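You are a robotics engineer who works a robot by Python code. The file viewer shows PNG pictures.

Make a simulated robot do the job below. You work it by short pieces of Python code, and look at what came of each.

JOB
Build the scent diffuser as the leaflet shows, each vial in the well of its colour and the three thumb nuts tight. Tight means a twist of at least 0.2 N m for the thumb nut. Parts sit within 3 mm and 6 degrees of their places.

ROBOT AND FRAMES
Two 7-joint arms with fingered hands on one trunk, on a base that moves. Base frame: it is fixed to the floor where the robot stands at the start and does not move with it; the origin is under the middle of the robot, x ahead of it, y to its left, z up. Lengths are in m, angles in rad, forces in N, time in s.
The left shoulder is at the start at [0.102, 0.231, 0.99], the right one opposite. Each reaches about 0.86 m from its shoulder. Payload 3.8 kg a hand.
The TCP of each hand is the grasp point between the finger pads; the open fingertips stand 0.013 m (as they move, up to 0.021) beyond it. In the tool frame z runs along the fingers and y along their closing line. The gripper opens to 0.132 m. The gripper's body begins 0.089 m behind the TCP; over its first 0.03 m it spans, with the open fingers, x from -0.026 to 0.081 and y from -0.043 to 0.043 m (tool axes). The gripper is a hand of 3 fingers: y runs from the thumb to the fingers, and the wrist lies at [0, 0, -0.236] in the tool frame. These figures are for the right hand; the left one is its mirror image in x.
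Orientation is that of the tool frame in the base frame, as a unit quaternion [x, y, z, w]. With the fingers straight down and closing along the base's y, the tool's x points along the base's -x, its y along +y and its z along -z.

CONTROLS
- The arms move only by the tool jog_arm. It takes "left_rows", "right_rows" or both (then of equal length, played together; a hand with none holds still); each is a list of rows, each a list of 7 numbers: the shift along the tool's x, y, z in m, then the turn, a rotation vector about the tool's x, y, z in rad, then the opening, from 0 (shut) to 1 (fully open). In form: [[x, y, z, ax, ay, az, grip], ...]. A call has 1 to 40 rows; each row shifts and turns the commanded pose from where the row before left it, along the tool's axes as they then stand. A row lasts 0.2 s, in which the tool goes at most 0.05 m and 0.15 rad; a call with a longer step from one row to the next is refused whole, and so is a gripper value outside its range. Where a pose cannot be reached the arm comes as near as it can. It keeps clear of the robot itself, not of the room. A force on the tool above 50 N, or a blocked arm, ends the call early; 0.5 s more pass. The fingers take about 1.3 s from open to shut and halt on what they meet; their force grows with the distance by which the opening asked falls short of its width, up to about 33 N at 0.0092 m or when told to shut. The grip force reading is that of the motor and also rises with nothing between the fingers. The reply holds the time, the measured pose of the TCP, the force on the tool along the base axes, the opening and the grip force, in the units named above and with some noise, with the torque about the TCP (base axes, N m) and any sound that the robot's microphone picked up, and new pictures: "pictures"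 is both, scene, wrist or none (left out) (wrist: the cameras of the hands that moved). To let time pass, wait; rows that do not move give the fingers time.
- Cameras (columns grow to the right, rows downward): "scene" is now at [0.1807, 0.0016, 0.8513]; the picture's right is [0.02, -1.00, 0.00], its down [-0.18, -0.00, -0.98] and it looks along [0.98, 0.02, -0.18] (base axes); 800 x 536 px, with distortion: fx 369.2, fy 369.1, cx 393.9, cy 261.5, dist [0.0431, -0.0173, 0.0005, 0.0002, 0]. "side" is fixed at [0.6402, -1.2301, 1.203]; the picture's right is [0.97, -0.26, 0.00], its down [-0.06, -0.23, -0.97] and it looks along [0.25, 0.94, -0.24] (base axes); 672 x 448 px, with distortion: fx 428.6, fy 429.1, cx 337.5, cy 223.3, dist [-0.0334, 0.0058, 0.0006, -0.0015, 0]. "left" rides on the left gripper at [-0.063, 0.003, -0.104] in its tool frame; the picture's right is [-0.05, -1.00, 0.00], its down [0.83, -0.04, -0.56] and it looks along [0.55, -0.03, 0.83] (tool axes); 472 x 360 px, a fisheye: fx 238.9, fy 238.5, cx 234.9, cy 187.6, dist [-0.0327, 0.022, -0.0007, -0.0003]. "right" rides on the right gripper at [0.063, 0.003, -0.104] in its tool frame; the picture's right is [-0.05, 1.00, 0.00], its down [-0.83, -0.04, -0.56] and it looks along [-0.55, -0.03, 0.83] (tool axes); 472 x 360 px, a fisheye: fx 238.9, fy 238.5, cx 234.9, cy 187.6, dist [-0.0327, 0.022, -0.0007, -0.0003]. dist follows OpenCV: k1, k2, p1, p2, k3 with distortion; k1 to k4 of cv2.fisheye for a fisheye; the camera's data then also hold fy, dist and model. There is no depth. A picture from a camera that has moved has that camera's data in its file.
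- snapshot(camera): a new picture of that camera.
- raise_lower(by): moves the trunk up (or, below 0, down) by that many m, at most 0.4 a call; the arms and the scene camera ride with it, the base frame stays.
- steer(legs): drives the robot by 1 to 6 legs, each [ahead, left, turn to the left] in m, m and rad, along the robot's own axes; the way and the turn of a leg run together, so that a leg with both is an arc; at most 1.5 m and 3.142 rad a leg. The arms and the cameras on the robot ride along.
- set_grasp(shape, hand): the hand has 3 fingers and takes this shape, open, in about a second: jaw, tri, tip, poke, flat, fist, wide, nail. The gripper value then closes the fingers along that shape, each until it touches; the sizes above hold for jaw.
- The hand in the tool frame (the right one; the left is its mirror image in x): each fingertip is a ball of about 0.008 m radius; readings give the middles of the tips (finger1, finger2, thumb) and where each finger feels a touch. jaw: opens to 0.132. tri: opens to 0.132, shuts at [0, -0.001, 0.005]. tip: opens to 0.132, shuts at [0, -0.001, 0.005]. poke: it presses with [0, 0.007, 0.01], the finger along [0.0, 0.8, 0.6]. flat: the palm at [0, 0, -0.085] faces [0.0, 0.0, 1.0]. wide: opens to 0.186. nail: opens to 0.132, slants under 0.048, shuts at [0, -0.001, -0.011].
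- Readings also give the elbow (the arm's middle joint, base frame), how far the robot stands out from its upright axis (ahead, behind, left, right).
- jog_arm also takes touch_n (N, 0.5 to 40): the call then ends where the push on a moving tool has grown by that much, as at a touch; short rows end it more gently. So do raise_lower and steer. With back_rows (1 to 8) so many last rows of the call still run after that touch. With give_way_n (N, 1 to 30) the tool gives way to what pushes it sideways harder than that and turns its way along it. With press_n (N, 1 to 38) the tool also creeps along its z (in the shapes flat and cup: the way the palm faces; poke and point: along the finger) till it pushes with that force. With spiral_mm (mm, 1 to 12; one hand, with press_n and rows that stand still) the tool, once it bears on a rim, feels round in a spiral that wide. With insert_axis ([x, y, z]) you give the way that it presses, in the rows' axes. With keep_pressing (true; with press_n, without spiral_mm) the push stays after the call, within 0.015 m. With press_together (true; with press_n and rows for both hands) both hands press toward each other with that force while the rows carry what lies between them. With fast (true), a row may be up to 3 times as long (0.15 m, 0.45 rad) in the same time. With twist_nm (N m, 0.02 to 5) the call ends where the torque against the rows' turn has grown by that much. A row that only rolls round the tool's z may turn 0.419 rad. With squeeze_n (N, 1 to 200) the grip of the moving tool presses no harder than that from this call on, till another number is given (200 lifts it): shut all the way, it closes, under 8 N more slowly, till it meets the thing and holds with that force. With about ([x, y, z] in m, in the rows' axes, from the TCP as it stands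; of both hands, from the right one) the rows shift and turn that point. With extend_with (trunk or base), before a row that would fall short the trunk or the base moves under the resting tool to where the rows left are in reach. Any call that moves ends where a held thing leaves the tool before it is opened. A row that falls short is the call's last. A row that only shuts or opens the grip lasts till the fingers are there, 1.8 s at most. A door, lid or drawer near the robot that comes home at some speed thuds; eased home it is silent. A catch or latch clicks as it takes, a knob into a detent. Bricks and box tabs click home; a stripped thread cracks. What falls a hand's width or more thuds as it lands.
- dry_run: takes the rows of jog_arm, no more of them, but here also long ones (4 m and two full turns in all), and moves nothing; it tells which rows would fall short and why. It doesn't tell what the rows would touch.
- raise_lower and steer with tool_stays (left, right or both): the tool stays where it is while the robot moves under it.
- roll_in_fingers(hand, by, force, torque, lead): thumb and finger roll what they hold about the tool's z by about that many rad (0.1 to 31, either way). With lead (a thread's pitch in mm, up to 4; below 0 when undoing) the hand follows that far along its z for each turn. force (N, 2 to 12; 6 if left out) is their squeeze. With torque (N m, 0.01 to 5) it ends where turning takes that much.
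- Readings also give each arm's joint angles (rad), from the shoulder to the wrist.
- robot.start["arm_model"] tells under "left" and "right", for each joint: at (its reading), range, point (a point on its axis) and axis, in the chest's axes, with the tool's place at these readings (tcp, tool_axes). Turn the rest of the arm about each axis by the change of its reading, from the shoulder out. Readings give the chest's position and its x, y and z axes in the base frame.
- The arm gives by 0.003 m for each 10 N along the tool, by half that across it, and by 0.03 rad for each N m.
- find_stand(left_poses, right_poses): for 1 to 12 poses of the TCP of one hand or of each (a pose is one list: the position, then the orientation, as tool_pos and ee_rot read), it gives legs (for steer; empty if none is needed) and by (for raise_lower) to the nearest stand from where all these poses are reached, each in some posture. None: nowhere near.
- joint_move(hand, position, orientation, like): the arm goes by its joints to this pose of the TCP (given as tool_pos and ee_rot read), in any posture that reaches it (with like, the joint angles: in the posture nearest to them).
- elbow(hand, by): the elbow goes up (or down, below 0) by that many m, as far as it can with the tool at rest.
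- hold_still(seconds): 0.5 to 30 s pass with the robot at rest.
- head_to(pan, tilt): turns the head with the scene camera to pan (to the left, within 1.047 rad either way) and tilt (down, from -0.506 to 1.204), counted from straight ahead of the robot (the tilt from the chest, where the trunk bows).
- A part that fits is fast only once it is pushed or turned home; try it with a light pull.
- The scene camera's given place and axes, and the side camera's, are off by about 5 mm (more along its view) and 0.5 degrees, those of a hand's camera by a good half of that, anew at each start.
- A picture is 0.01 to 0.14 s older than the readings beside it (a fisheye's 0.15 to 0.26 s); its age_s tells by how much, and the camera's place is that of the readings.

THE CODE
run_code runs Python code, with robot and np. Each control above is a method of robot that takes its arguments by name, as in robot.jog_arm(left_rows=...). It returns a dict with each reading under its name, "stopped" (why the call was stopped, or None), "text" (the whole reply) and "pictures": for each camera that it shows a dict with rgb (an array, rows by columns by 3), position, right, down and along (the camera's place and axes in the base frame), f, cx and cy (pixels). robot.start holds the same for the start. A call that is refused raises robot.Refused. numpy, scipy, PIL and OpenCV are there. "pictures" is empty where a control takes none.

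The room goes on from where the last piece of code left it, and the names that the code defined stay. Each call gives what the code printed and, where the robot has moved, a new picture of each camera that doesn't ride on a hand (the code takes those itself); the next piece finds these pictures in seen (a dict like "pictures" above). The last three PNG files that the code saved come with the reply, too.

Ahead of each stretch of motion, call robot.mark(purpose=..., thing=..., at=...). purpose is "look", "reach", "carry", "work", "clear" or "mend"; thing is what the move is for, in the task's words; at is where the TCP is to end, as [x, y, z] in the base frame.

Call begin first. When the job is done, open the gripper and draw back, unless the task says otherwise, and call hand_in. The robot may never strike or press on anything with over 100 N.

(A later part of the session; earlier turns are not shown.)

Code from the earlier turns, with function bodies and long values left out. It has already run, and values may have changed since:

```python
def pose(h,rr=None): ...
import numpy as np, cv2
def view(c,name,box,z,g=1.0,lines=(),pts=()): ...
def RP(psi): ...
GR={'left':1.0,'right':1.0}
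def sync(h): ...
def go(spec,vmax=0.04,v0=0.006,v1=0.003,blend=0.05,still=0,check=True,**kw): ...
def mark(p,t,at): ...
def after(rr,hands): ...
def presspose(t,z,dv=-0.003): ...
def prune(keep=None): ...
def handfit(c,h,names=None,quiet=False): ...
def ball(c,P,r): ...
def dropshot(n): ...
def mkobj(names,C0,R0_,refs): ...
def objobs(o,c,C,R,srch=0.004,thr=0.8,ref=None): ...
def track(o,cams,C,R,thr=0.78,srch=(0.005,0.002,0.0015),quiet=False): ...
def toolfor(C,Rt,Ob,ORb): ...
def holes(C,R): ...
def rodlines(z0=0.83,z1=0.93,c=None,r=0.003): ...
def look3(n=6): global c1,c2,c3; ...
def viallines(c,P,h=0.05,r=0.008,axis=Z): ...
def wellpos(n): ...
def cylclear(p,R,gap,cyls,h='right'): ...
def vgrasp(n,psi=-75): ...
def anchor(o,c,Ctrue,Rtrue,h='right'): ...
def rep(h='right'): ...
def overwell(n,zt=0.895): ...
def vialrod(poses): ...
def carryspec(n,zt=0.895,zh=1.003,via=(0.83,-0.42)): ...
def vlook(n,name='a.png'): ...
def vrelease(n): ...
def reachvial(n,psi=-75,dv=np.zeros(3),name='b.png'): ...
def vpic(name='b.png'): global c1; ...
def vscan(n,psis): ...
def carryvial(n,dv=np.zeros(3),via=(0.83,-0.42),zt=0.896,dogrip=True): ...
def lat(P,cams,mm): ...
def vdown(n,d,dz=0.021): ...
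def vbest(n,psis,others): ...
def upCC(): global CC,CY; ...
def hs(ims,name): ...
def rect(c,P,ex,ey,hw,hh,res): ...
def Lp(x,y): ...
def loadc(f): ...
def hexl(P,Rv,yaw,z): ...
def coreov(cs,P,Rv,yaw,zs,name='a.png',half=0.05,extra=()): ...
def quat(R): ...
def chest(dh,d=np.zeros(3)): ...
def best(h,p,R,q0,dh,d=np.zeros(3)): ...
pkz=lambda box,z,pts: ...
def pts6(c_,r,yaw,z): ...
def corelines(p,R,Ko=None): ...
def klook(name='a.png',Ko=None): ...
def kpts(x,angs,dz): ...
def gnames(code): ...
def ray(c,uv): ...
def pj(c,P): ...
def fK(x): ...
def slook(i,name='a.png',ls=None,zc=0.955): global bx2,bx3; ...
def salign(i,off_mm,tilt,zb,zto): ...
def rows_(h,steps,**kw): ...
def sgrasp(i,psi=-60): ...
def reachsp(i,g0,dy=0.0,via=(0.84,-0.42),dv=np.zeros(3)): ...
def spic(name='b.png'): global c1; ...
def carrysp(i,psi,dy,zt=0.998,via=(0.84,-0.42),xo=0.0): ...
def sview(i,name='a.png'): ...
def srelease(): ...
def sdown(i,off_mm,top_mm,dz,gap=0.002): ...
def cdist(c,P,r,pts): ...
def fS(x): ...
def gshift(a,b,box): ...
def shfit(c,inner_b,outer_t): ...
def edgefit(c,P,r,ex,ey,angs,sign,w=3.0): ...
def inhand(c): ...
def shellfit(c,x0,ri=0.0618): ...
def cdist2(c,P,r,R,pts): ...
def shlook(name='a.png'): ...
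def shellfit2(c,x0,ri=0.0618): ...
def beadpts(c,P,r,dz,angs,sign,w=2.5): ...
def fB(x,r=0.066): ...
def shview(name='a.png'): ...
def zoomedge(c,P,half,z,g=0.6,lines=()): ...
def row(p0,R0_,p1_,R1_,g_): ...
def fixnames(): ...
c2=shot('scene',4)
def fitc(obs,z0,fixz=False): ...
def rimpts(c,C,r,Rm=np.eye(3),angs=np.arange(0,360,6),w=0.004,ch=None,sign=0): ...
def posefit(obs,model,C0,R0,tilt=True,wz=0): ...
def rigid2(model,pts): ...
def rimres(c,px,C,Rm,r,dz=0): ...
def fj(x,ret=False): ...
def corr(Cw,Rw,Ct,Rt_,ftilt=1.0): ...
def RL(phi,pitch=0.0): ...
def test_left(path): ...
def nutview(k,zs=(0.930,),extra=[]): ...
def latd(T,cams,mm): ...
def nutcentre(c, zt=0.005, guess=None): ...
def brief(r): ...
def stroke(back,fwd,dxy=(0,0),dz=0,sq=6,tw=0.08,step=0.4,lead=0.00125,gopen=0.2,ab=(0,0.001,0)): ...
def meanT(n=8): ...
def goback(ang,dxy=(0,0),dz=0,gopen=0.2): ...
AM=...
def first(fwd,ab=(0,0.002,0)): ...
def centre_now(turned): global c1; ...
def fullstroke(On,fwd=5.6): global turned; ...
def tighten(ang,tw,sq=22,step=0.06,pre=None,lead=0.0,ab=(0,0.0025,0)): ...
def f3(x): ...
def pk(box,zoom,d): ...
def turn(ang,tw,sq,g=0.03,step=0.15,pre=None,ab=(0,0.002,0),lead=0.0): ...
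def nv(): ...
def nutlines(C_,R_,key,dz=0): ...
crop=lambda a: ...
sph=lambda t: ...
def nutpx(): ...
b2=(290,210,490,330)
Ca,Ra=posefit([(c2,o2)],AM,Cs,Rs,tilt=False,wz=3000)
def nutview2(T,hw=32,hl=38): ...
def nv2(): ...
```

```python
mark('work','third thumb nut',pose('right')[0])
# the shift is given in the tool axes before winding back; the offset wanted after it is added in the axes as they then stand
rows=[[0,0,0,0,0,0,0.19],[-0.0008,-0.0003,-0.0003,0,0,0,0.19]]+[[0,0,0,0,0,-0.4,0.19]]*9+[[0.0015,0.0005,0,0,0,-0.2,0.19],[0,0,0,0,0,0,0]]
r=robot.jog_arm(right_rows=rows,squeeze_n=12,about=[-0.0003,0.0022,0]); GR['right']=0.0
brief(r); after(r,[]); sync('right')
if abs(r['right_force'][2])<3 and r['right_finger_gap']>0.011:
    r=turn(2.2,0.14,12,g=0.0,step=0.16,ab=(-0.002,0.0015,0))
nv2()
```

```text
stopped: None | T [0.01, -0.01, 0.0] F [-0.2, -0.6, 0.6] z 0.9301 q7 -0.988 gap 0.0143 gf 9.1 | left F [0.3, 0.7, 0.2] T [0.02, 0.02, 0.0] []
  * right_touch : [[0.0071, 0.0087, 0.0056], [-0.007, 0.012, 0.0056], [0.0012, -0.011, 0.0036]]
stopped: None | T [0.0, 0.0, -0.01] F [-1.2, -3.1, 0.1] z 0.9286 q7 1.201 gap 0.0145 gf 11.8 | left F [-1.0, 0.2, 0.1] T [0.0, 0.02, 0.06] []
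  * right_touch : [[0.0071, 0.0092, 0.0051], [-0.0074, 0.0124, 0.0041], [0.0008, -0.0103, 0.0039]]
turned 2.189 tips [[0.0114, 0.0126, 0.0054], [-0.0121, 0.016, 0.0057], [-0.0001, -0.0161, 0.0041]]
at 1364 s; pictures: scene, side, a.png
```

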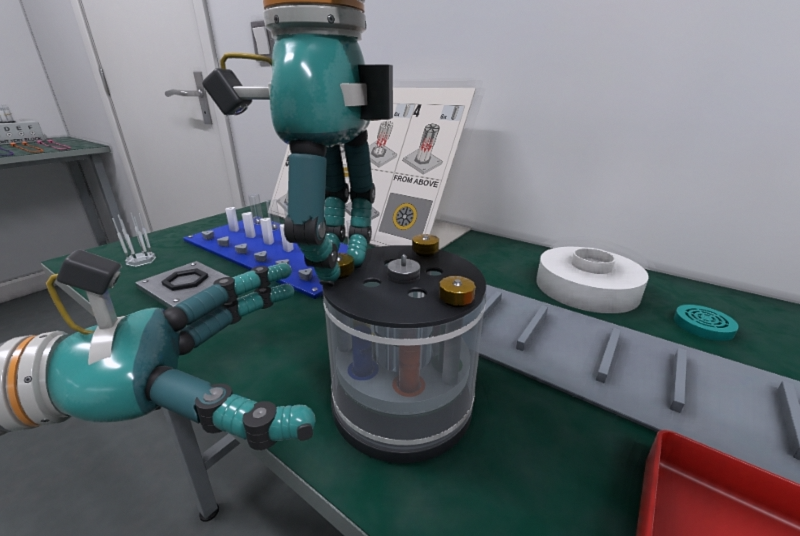

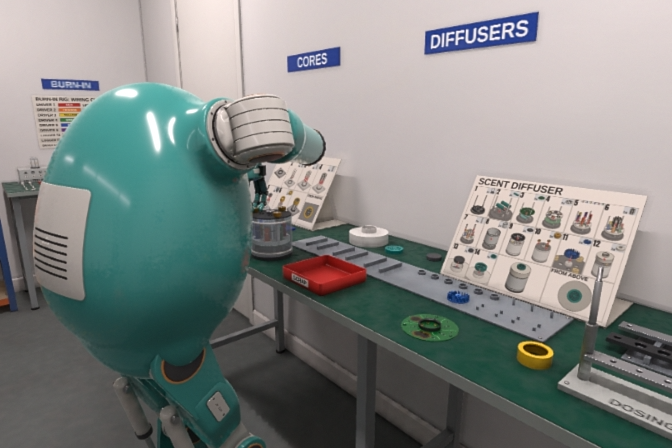

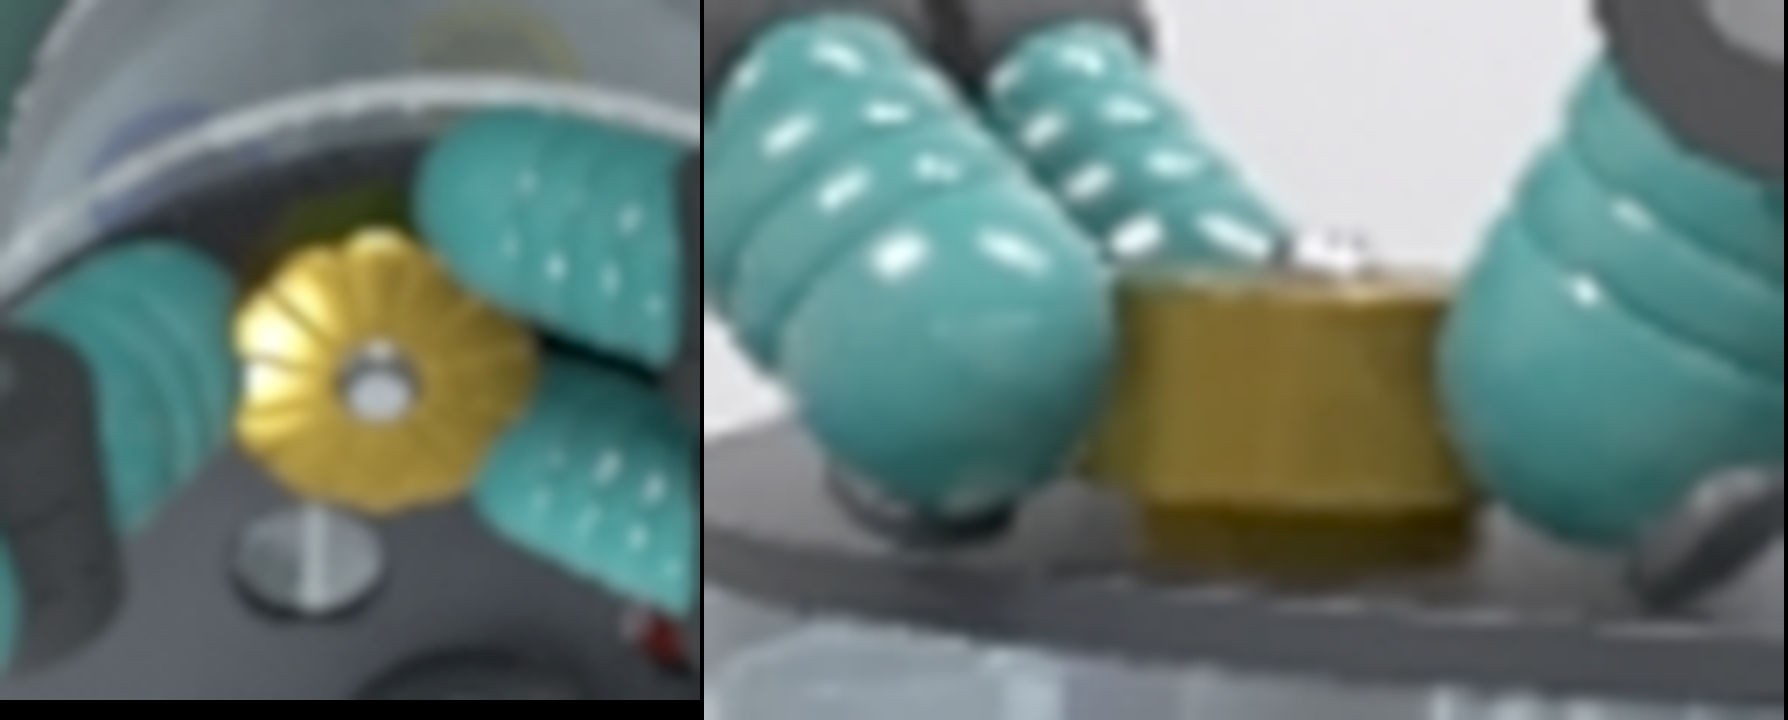

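```python
mark('work','third thumb nut',pose('right')[0])
r=turn(1.6,0.2,15,g=0.0,step=0.16,ab=(-0.002,0.0015,0))
nv2()
```

```text
stopped: None | T [0.01, -0.01, 0.02] F [-0.7, 2.1, 0.3] z 0.9284 q7 2.759 gap 0.0142 gf 14.7 | left F [-0.1, 0.2, 1.1] T [-0.06, -0.03, 0.01] []
  * right_touch : [[0.0069, 0.008, 0.0052], [-0.008, 0.0105, 0.0049], [0.001, -0.0107, 0.0035]]
turned 1.558 tips [[0.0114, 0.0126, 0.0054], [-0.0121, 0.016, 0.0057], [-0.0001, -0.0161, 0.0041]]
at 1367 s; pictures: scene, side, a.png
```

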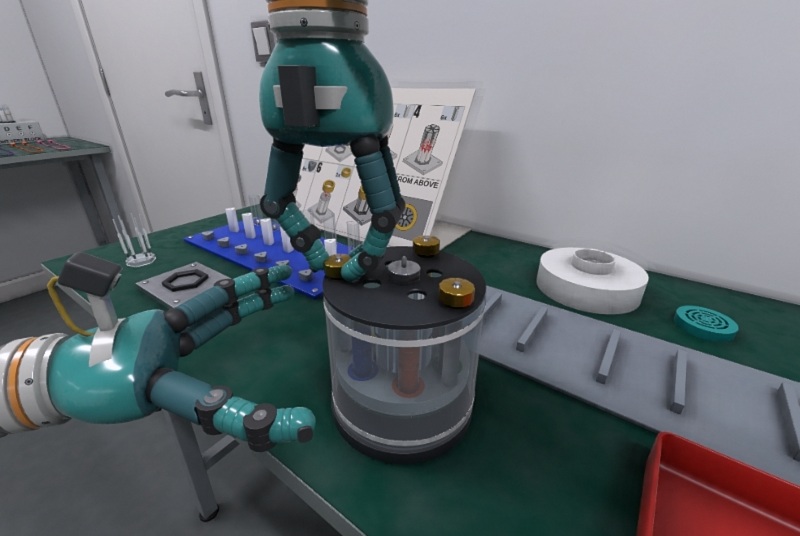

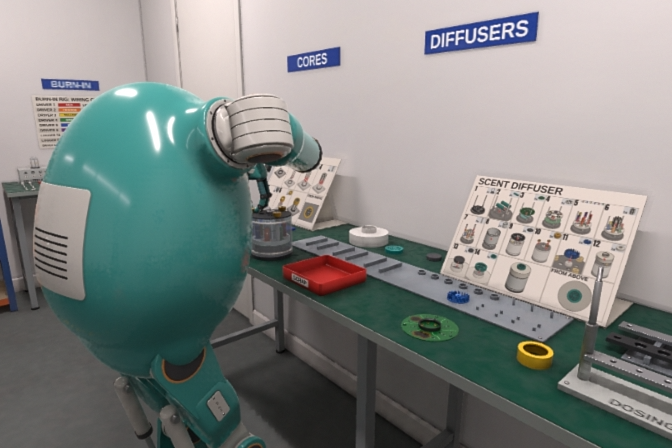

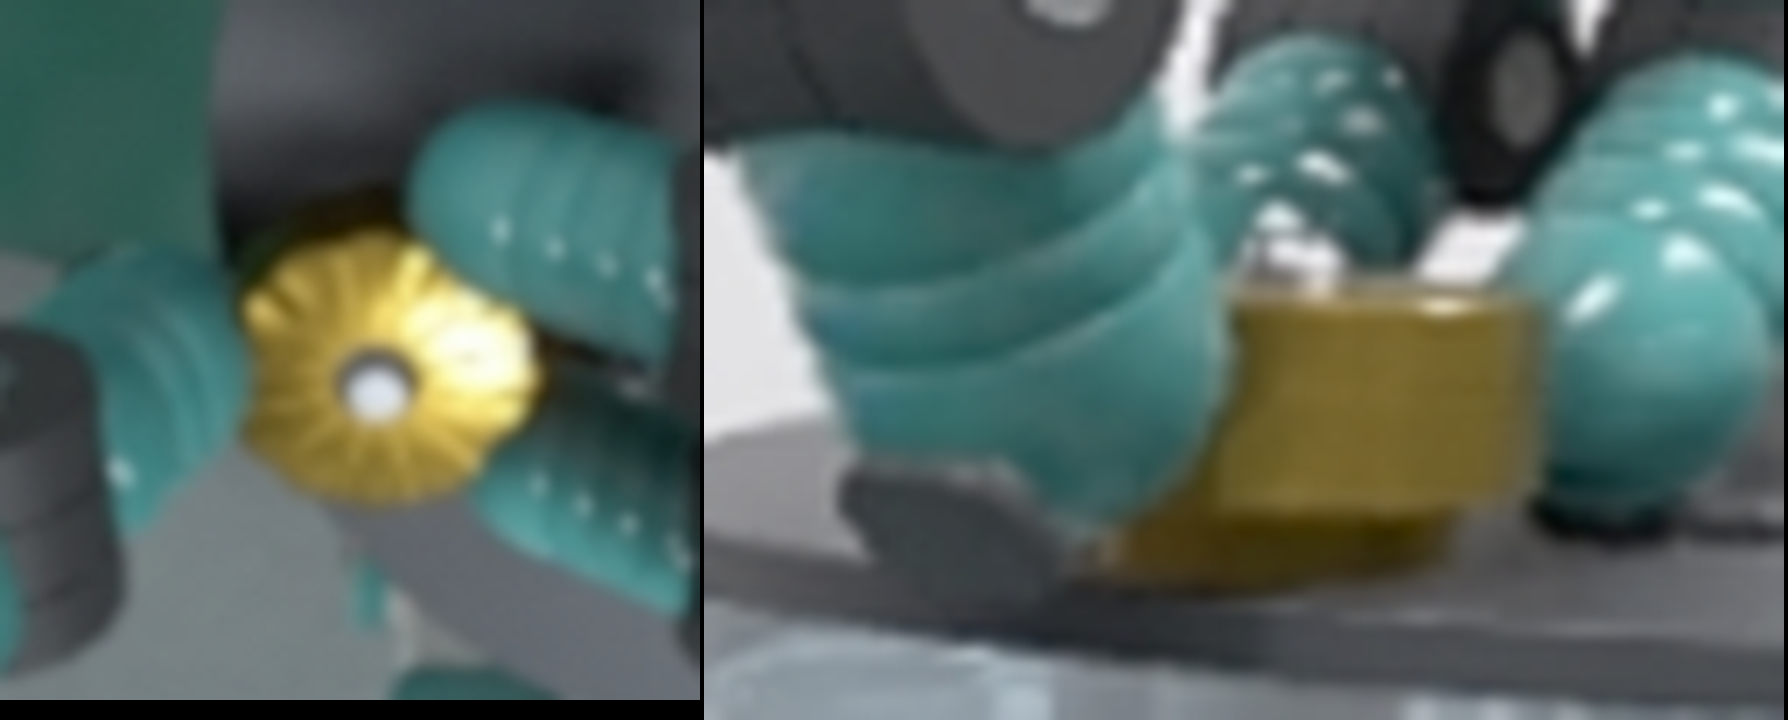

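```python
mark('work','third thumb nut',pose('right')[0])
rows=[[0,0,0,0,0,0,0.19],[0.0003,-0.0004,-0.0004,0,0,0,0.19]]+[[0,0,0,0,0,-0.4,0.19]]*12+[[0,0,0,0,0,0,0]]
r=robot.jog_arm(right_rows=rows,squeeze_n=15,about=[-0.002,0.0015,0]); GR['right']=0.0
brief(r); after(r,[]); sync('right')
if abs(r['right_force'][2])<3 and r['right_finger_gap']>0.010:
    r=turn(4.0,0.18,15,g=0.0,step=0.16,ab=(-0.002,0.0015,0))
nv2()
```

```text
stopped: None | T [0.05, -0.01, 0.01] F [0.2, -0.5, -0.1] z 0.931 q7 -1.997 gap 0.0158 gf 8.5 | left F [-0.4, -0.3, 0.2] T [-0.03, 0.03, 0.0] []
  * right_touch : [[0.0062, 0.0093, 0.0059], [-0.0065, 0.0124, 0.0052], [-0.0001, -0.0107, 0.0036]]
stopped: stopped in row 17 (right hand): the torque grew by the amount asked; the commanded pose is now the measured one | T [0.01, -0.01, 0.15] F [0.0, -0.3, 0.6] z 0.9301 q7 0.49 gap 0.0154 gf 14.6 | left F [-0.1, -0.4, 0.1] T [0.02, -0.01, 0.04] []
STOPPED: stopped in row 17 (right hand): the torque grew by the amount asked; the commanded pose is now the measured one
  * right_touch : [[0.0067, 0.0093, 0.0047], [-0.0082, 0.0128, 0.0047], [0.0007, -0.0105, 0.0044]]
  * stopped in row 17 (right hand) : the torque grew by the amount asked; the commanded pose is now the measured one
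turned 2.487 tips [[0.012, 0.0113, 0.0048], [-0.0116, 0.0165, 0.0051], [0.0007, -0.0157, 0.0047]]
at 1376 s; pictures: scene, side, a.png
```

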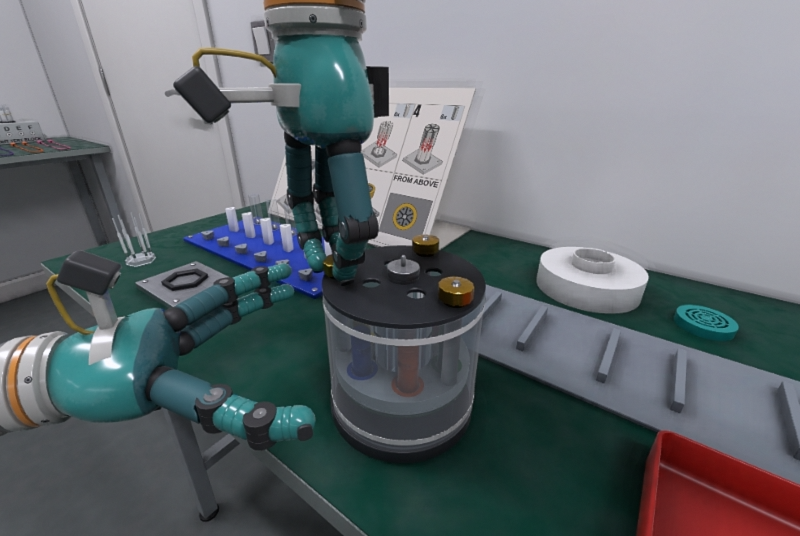

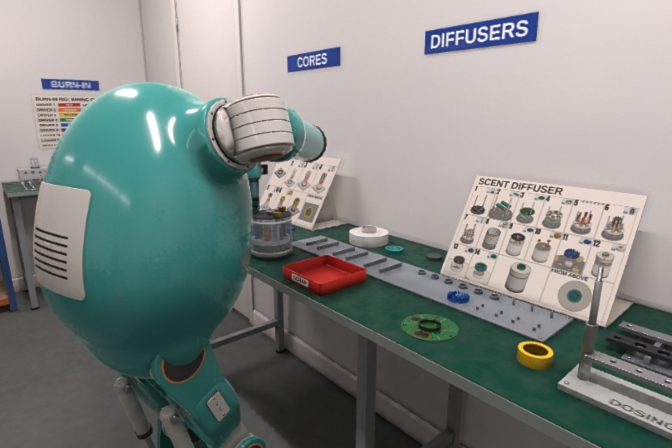

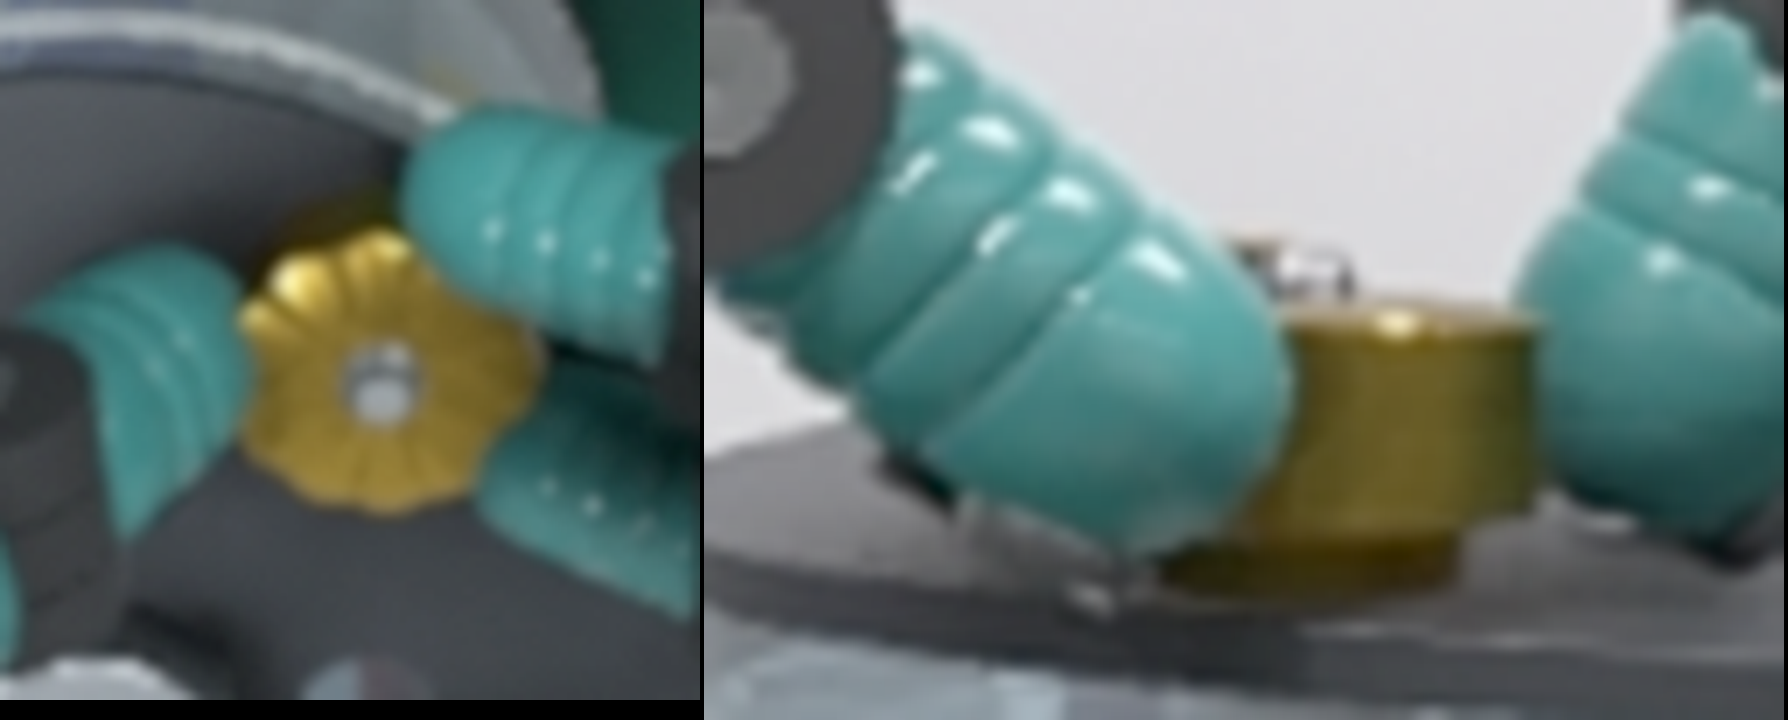

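```python
mark('work','third thumb nut',pose('right')[0])
r=turn(0.64,0.15,19,g=0.0,step=0.08,ab=(-0.0025,0.0015,0))
T=[r['right_wrist_torque'][2]]
for i in range(2):
    r=robot.hold_still(seconds=0.5); T.append(r['right_wrist_torque'][2])
after(r,[]); print(T,r['right_mean force'])
nv2()
```

```text
stopped: None | T [0.08, -0.04, 0.23] F [-2.2, 4.8, 0.1] z 0.9306 q7 1.117 gap 0.015 gf 18.9 | left F [0.1, -0.1, 0.1] T [0.04, 0.0, 0.03] []
  * right_touch : [[0.0054, 0.0066, 0.0031], [-0.0107, 0.0137, 0.0046], [-0.0018, -0.0084, 0.0031]]
turned 0.627 tips [[0.0121, 0.007, 0.0025], [-0.0118, 0.0187, 0.0049], [-0.0004, -0.0139, 0.0035]]
  * right_touch : [[0.0059, 0.0071, 0.0033], [-0.011, 0.0139, 0.0044], [-0.0007, -0.0078, 0.0028]]
[0.23, 0.27, 0.26] [-1.69, 4.55, 0.61]
at 1380 s; pictures: scene, side, a.png
```

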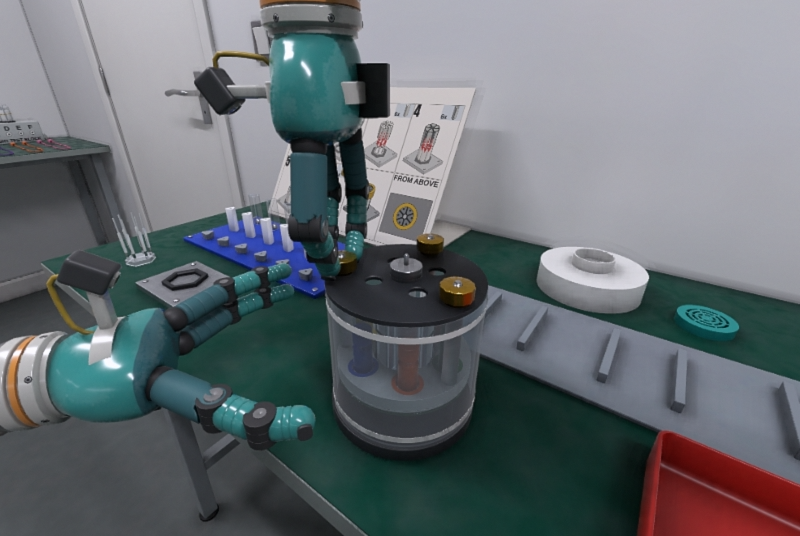

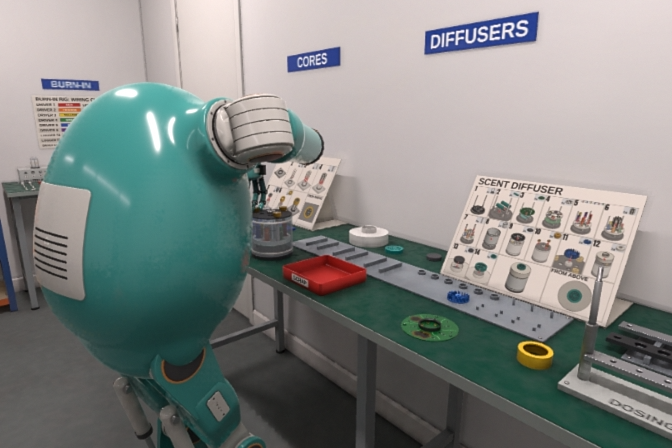

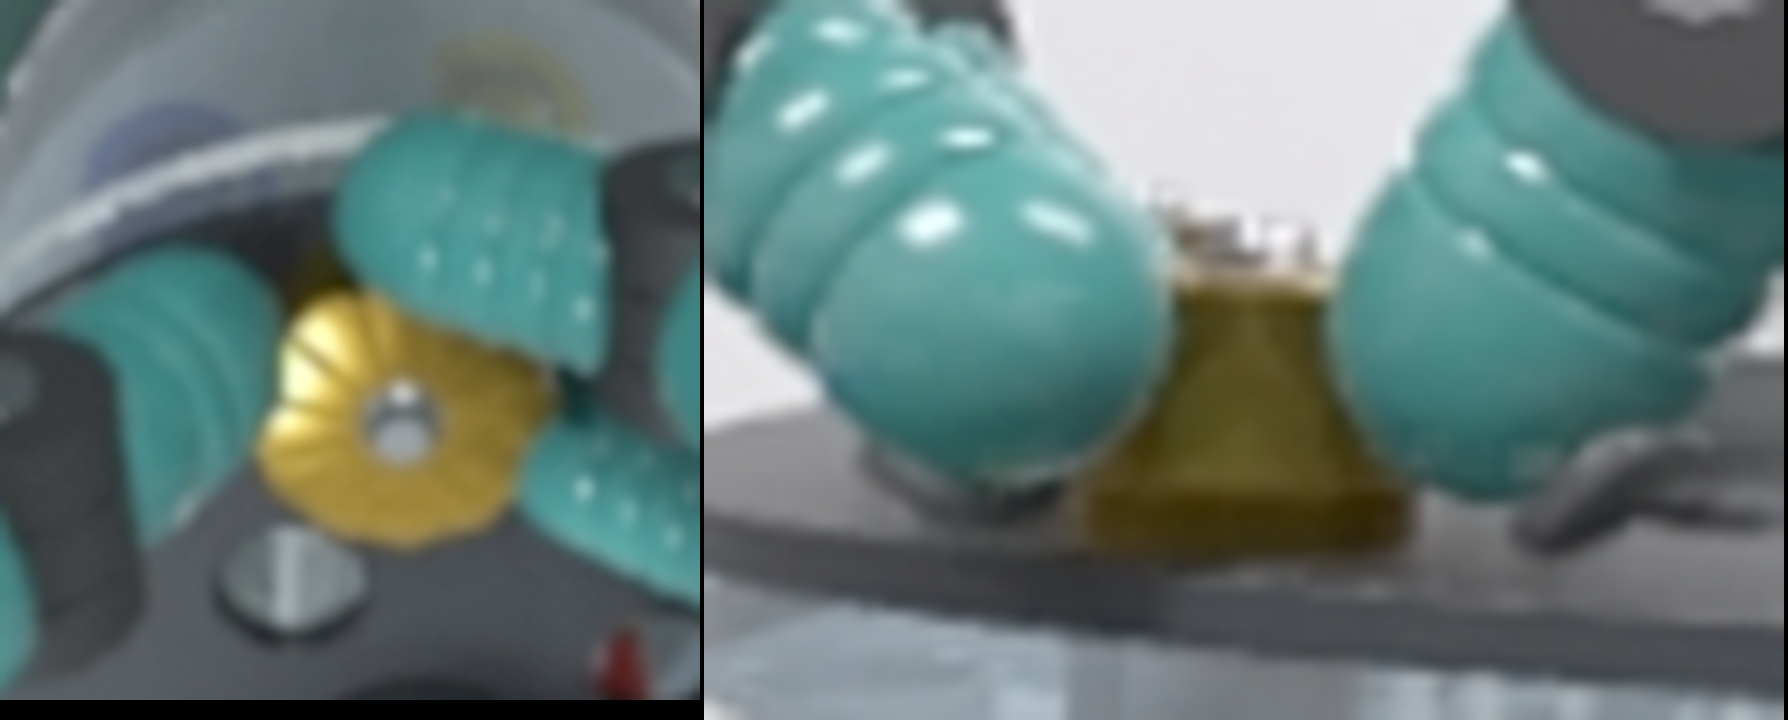

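```python
mark('work','third thumb nut',pose('right')[0])
rows=[[0.0011,0.0008,0.0003,0,0,0.03,0]]+[[0,0,0,0,0,0.06,0]]*4+[[0,0,0,0,0,0,0]]*2
r=robot.jog_arm(right_rows=rows,squeeze_n=20,about=[-0.0045,0.004,0])
brief(r); after(r,[]); sync('right')
T=[r['right_wrist_torque'][2]]
for i in range(2):
    r=robot.hold_still(seconds=0.5); T.append(r['right_wrist_torque'][2])
after(r,[]); print(T,r['right_mean force'])
nv2()
view(c2,'c.png',b2,8,0.7)
```

```text
stopped: None | T [0.04, -0.04, 0.27] F [0.1, 4.3, 0.0] z 0.9299 q7 1.367 gap 0.0144 gf 20.4 | left F [0.4, -0.1, 0.4] T [-0.03, -0.01, -0.01] []
  * right_touch : [[0.0058, 0.0064, 0.0033], [-0.0113, 0.0148, 0.0048], [-0.0009, -0.0076, 0.0031]]
  * right_touch : [[0.0059, 0.0075, 0.0034], [-0.0117, 0.0149, 0.0053], [-0.0004, -0.0071, 0.0025]]
[0.27, 0.33, 0.28] [-0.29, 5.37, 0.23]
at 1382 s; pictures: scene, side, a.png, c.png
```

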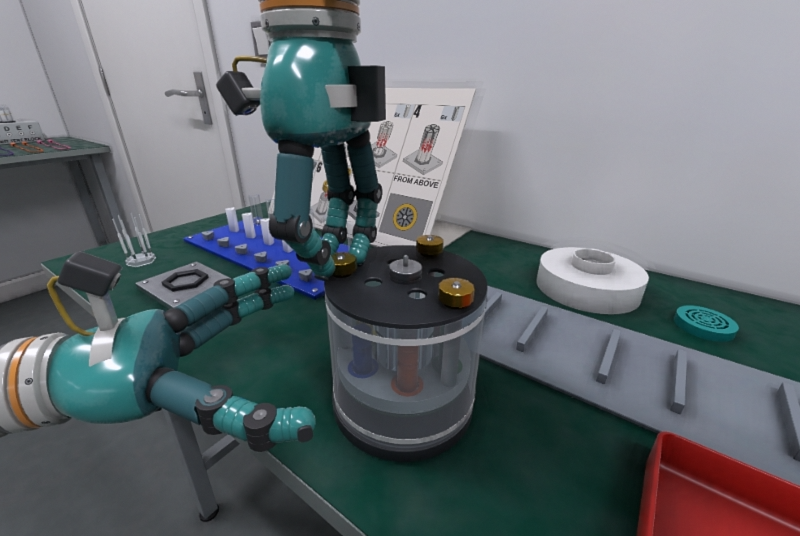

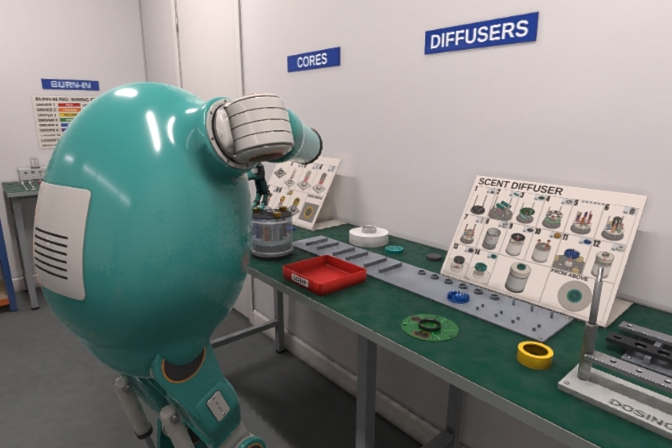

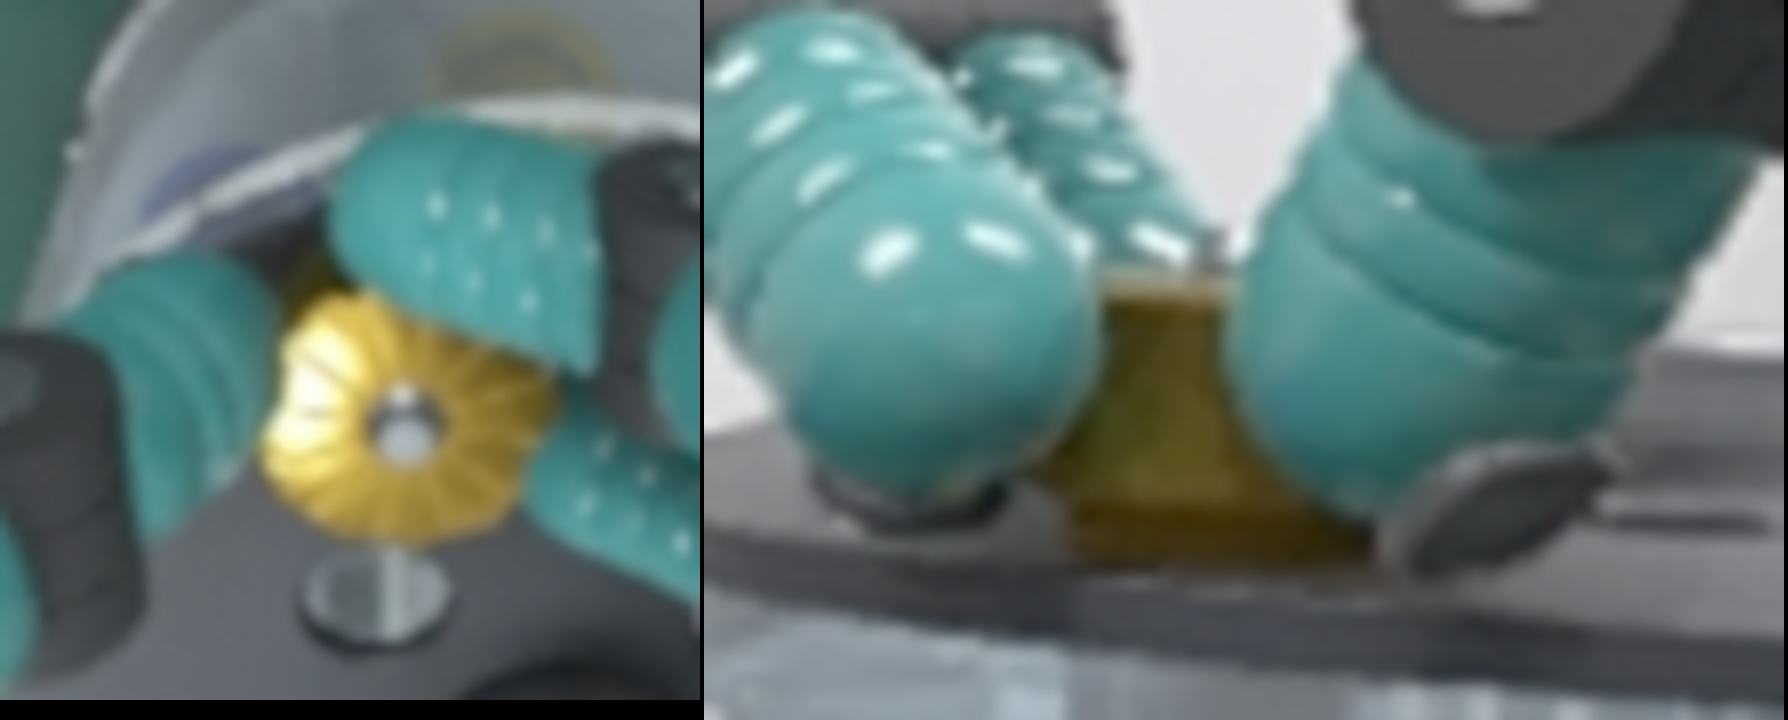

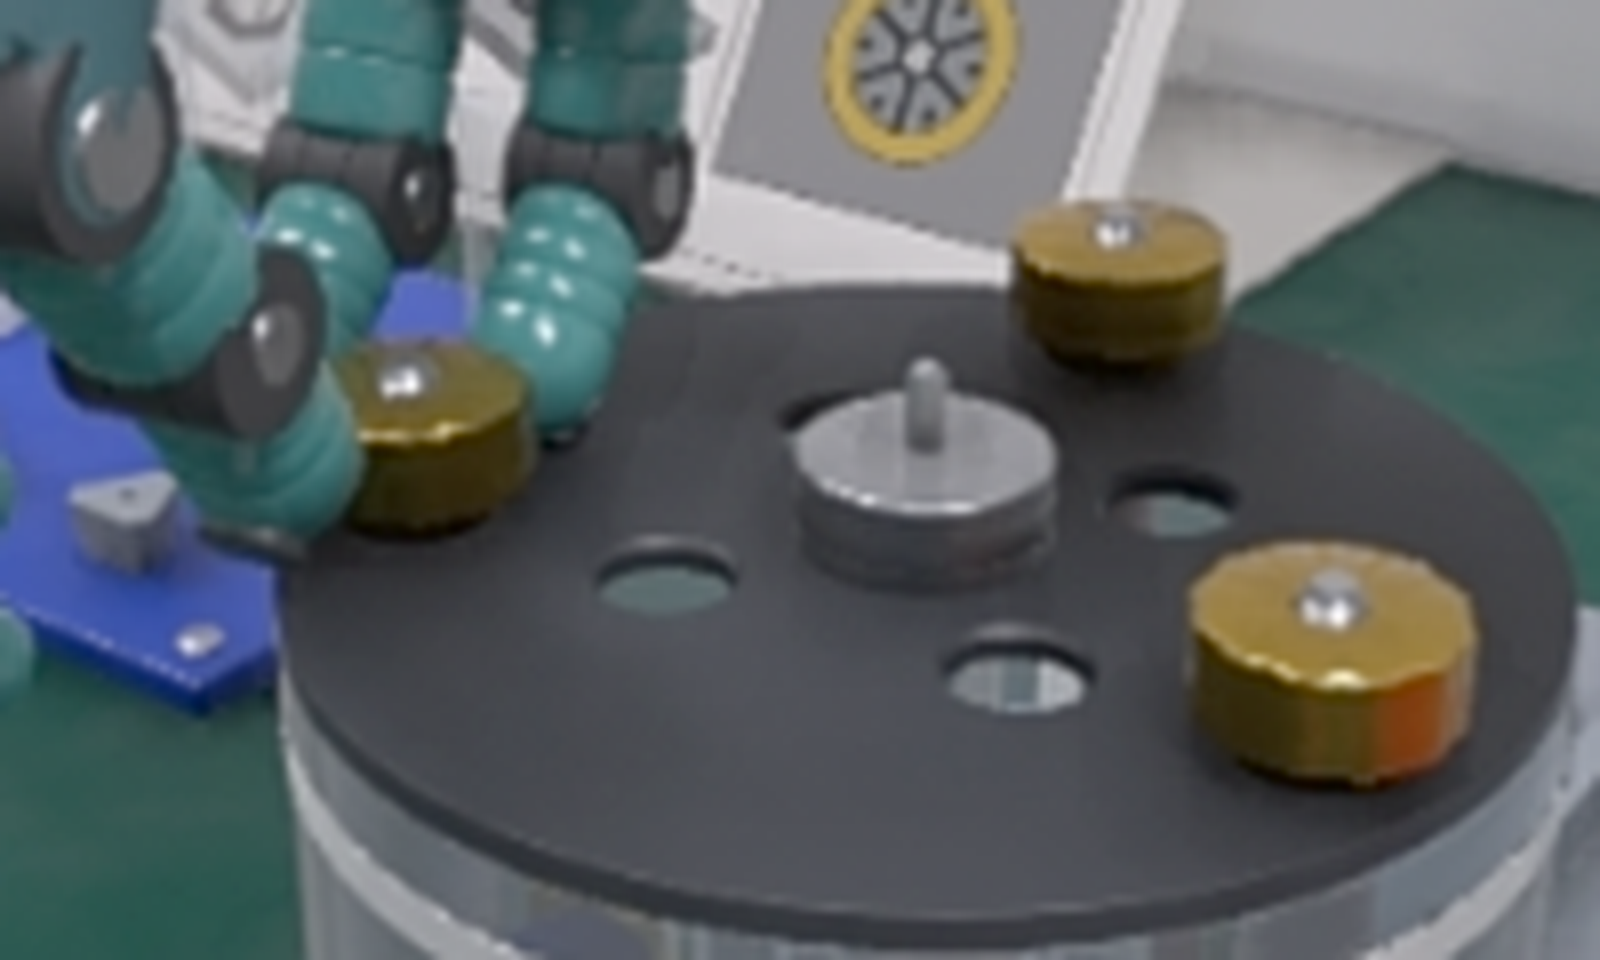

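```python
o2=pk(b2,8,{'A':(408,362),'B':(1120,216),'C':(1333,586),'s':(928,368),'m':(927,452),'v1':(667,573),'v4':(1020,668),'v3':(1172,500)})
Ca,Ra=posefit([(c2,o2)],AM,Ca,Ra,tilt=False,wz=3000); Ca[2]=0.913
AC=Ca.copy(); AY=np.arctan2(Ra[1,0],Ra[0,0]); RT=[Ca+Ra@AM[n_] for n_ in 'ABC']
p,R=pose('right')
print('A in tool by scene',(R.T@(RT[0]-p)).round(4))
mark('clear','third thumb nut',p+[0,0,0.03])
r=robot.jog_arm(right_rows=[[0,0,0,0,0,0,0.21],[0,0,-0.008,0,0,0,0.21]]); GR['right']=0.21
after(r,[]); sync('right')
p,R=pose('right')
Rc_=RP(np.radians(-50))
k=2
tgt=RT[2]-Rc_@np.array([-0.002,0.002,0]); tgt[2]=0.944
mark('reach','first thumb nut',tgt)
r=go({'right':[(p+[0,0,0.022],R,0.21),(np.r_[(p+tgt)[:2]/2,0.964],RP(np.radians(-62)),0.21),(tgt+[0,0,0.012],Rc_,0.21),(tgt,Rc_,0.21)]},vmax=0.03,still=2,blend=0.015)
nv2()
```

```text
C [ 0.7375 -0.2626  0.913 ] rot deg (u,v,z) [0.   0.   9.03] res [ 0.6 -0.2  0.7 -0.1  0.8 -1.1 -0.4 -0.2 -0.4 -0.1 -0.3  0.8 -0.5  0.4 -0.5  0.5]
A in tool by scene [-0.0057  0.0046  0.    ]
right uv [ 0.7244 -0.3144  0.9453] err mm [-0.4 -0.9  1.3] mrad [-5.  4. -5.] gap 0.0285 gf 0.1 F [ 0.3  0.8 -0.4] T [ 0.02 -0.01  0.01] q [1.581, 0.321, -1.079, 1.508, 1.393, -1.749, 1.042]
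at 1387 s; pictures: scene, side, a.png
```

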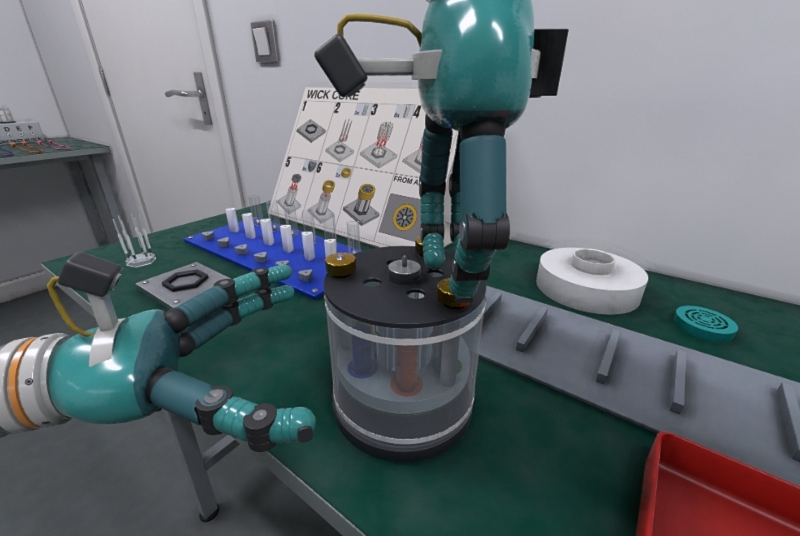

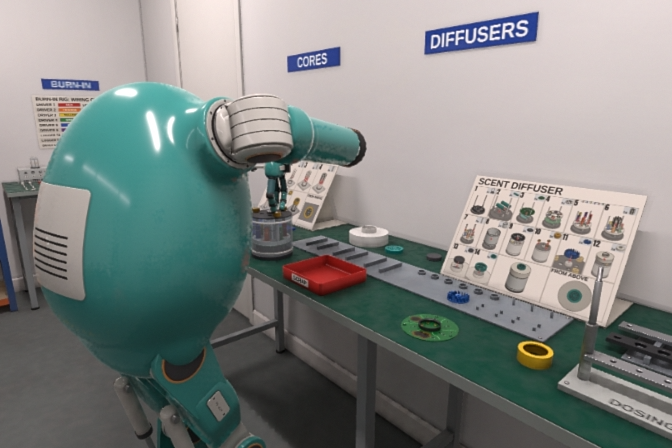

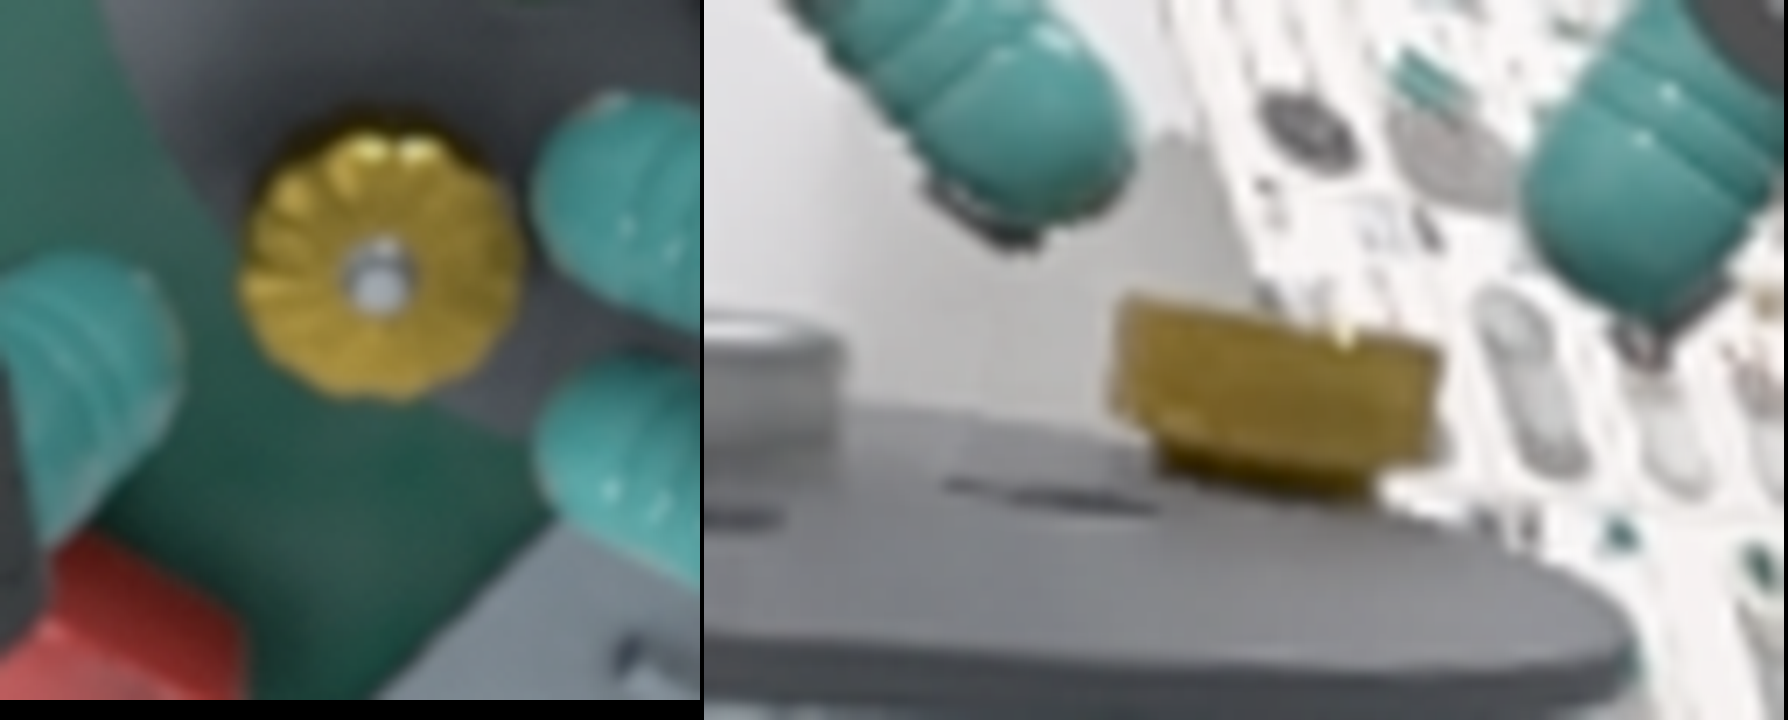

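```python
p,R=pose('right')
mark('reach','first thumb nut',p+R@np.array([0.0028,0.0011,0.0134]))
rows=[[0.0028,0.0011,0.003,0,0,0,0.2],[0,0,0.006,0,0,0,0.2],[0,0,0.0044,0,0,0,0.2],[0,0,0,0,0,0,0.2],[0,0,0,0,0,0,0]]
r=robot.jog_arm(right_rows=rows,squeeze_n=18); GR['right']=0.0
brief(r); after(r,[]); sync('right'); print(r['right_fingertips'])
nv2()
```

```text
stopped: None | T [0.01, 0.0, 0.01] F [-0.7, 0.4, -0.2] z 0.9313 q7 1.042 gap 0.0147 gf 10.2 | left F [0.0, -0.3, 0.2] T [0.01, -0.01, 0.0] []
  * right_touch : [[0.0051, 0.0108, 0.0051], [-0.0096, 0.0119, 0.0048], [-0.0024, -0.0092, 0.0048]]
[[0.0122, 0.0122, 0.0042], [-0.0119, 0.0178, 0.0047], [-0.0002, -0.0161, 0.004]]
at 1389 s; pictures: scene, side, a.png
```

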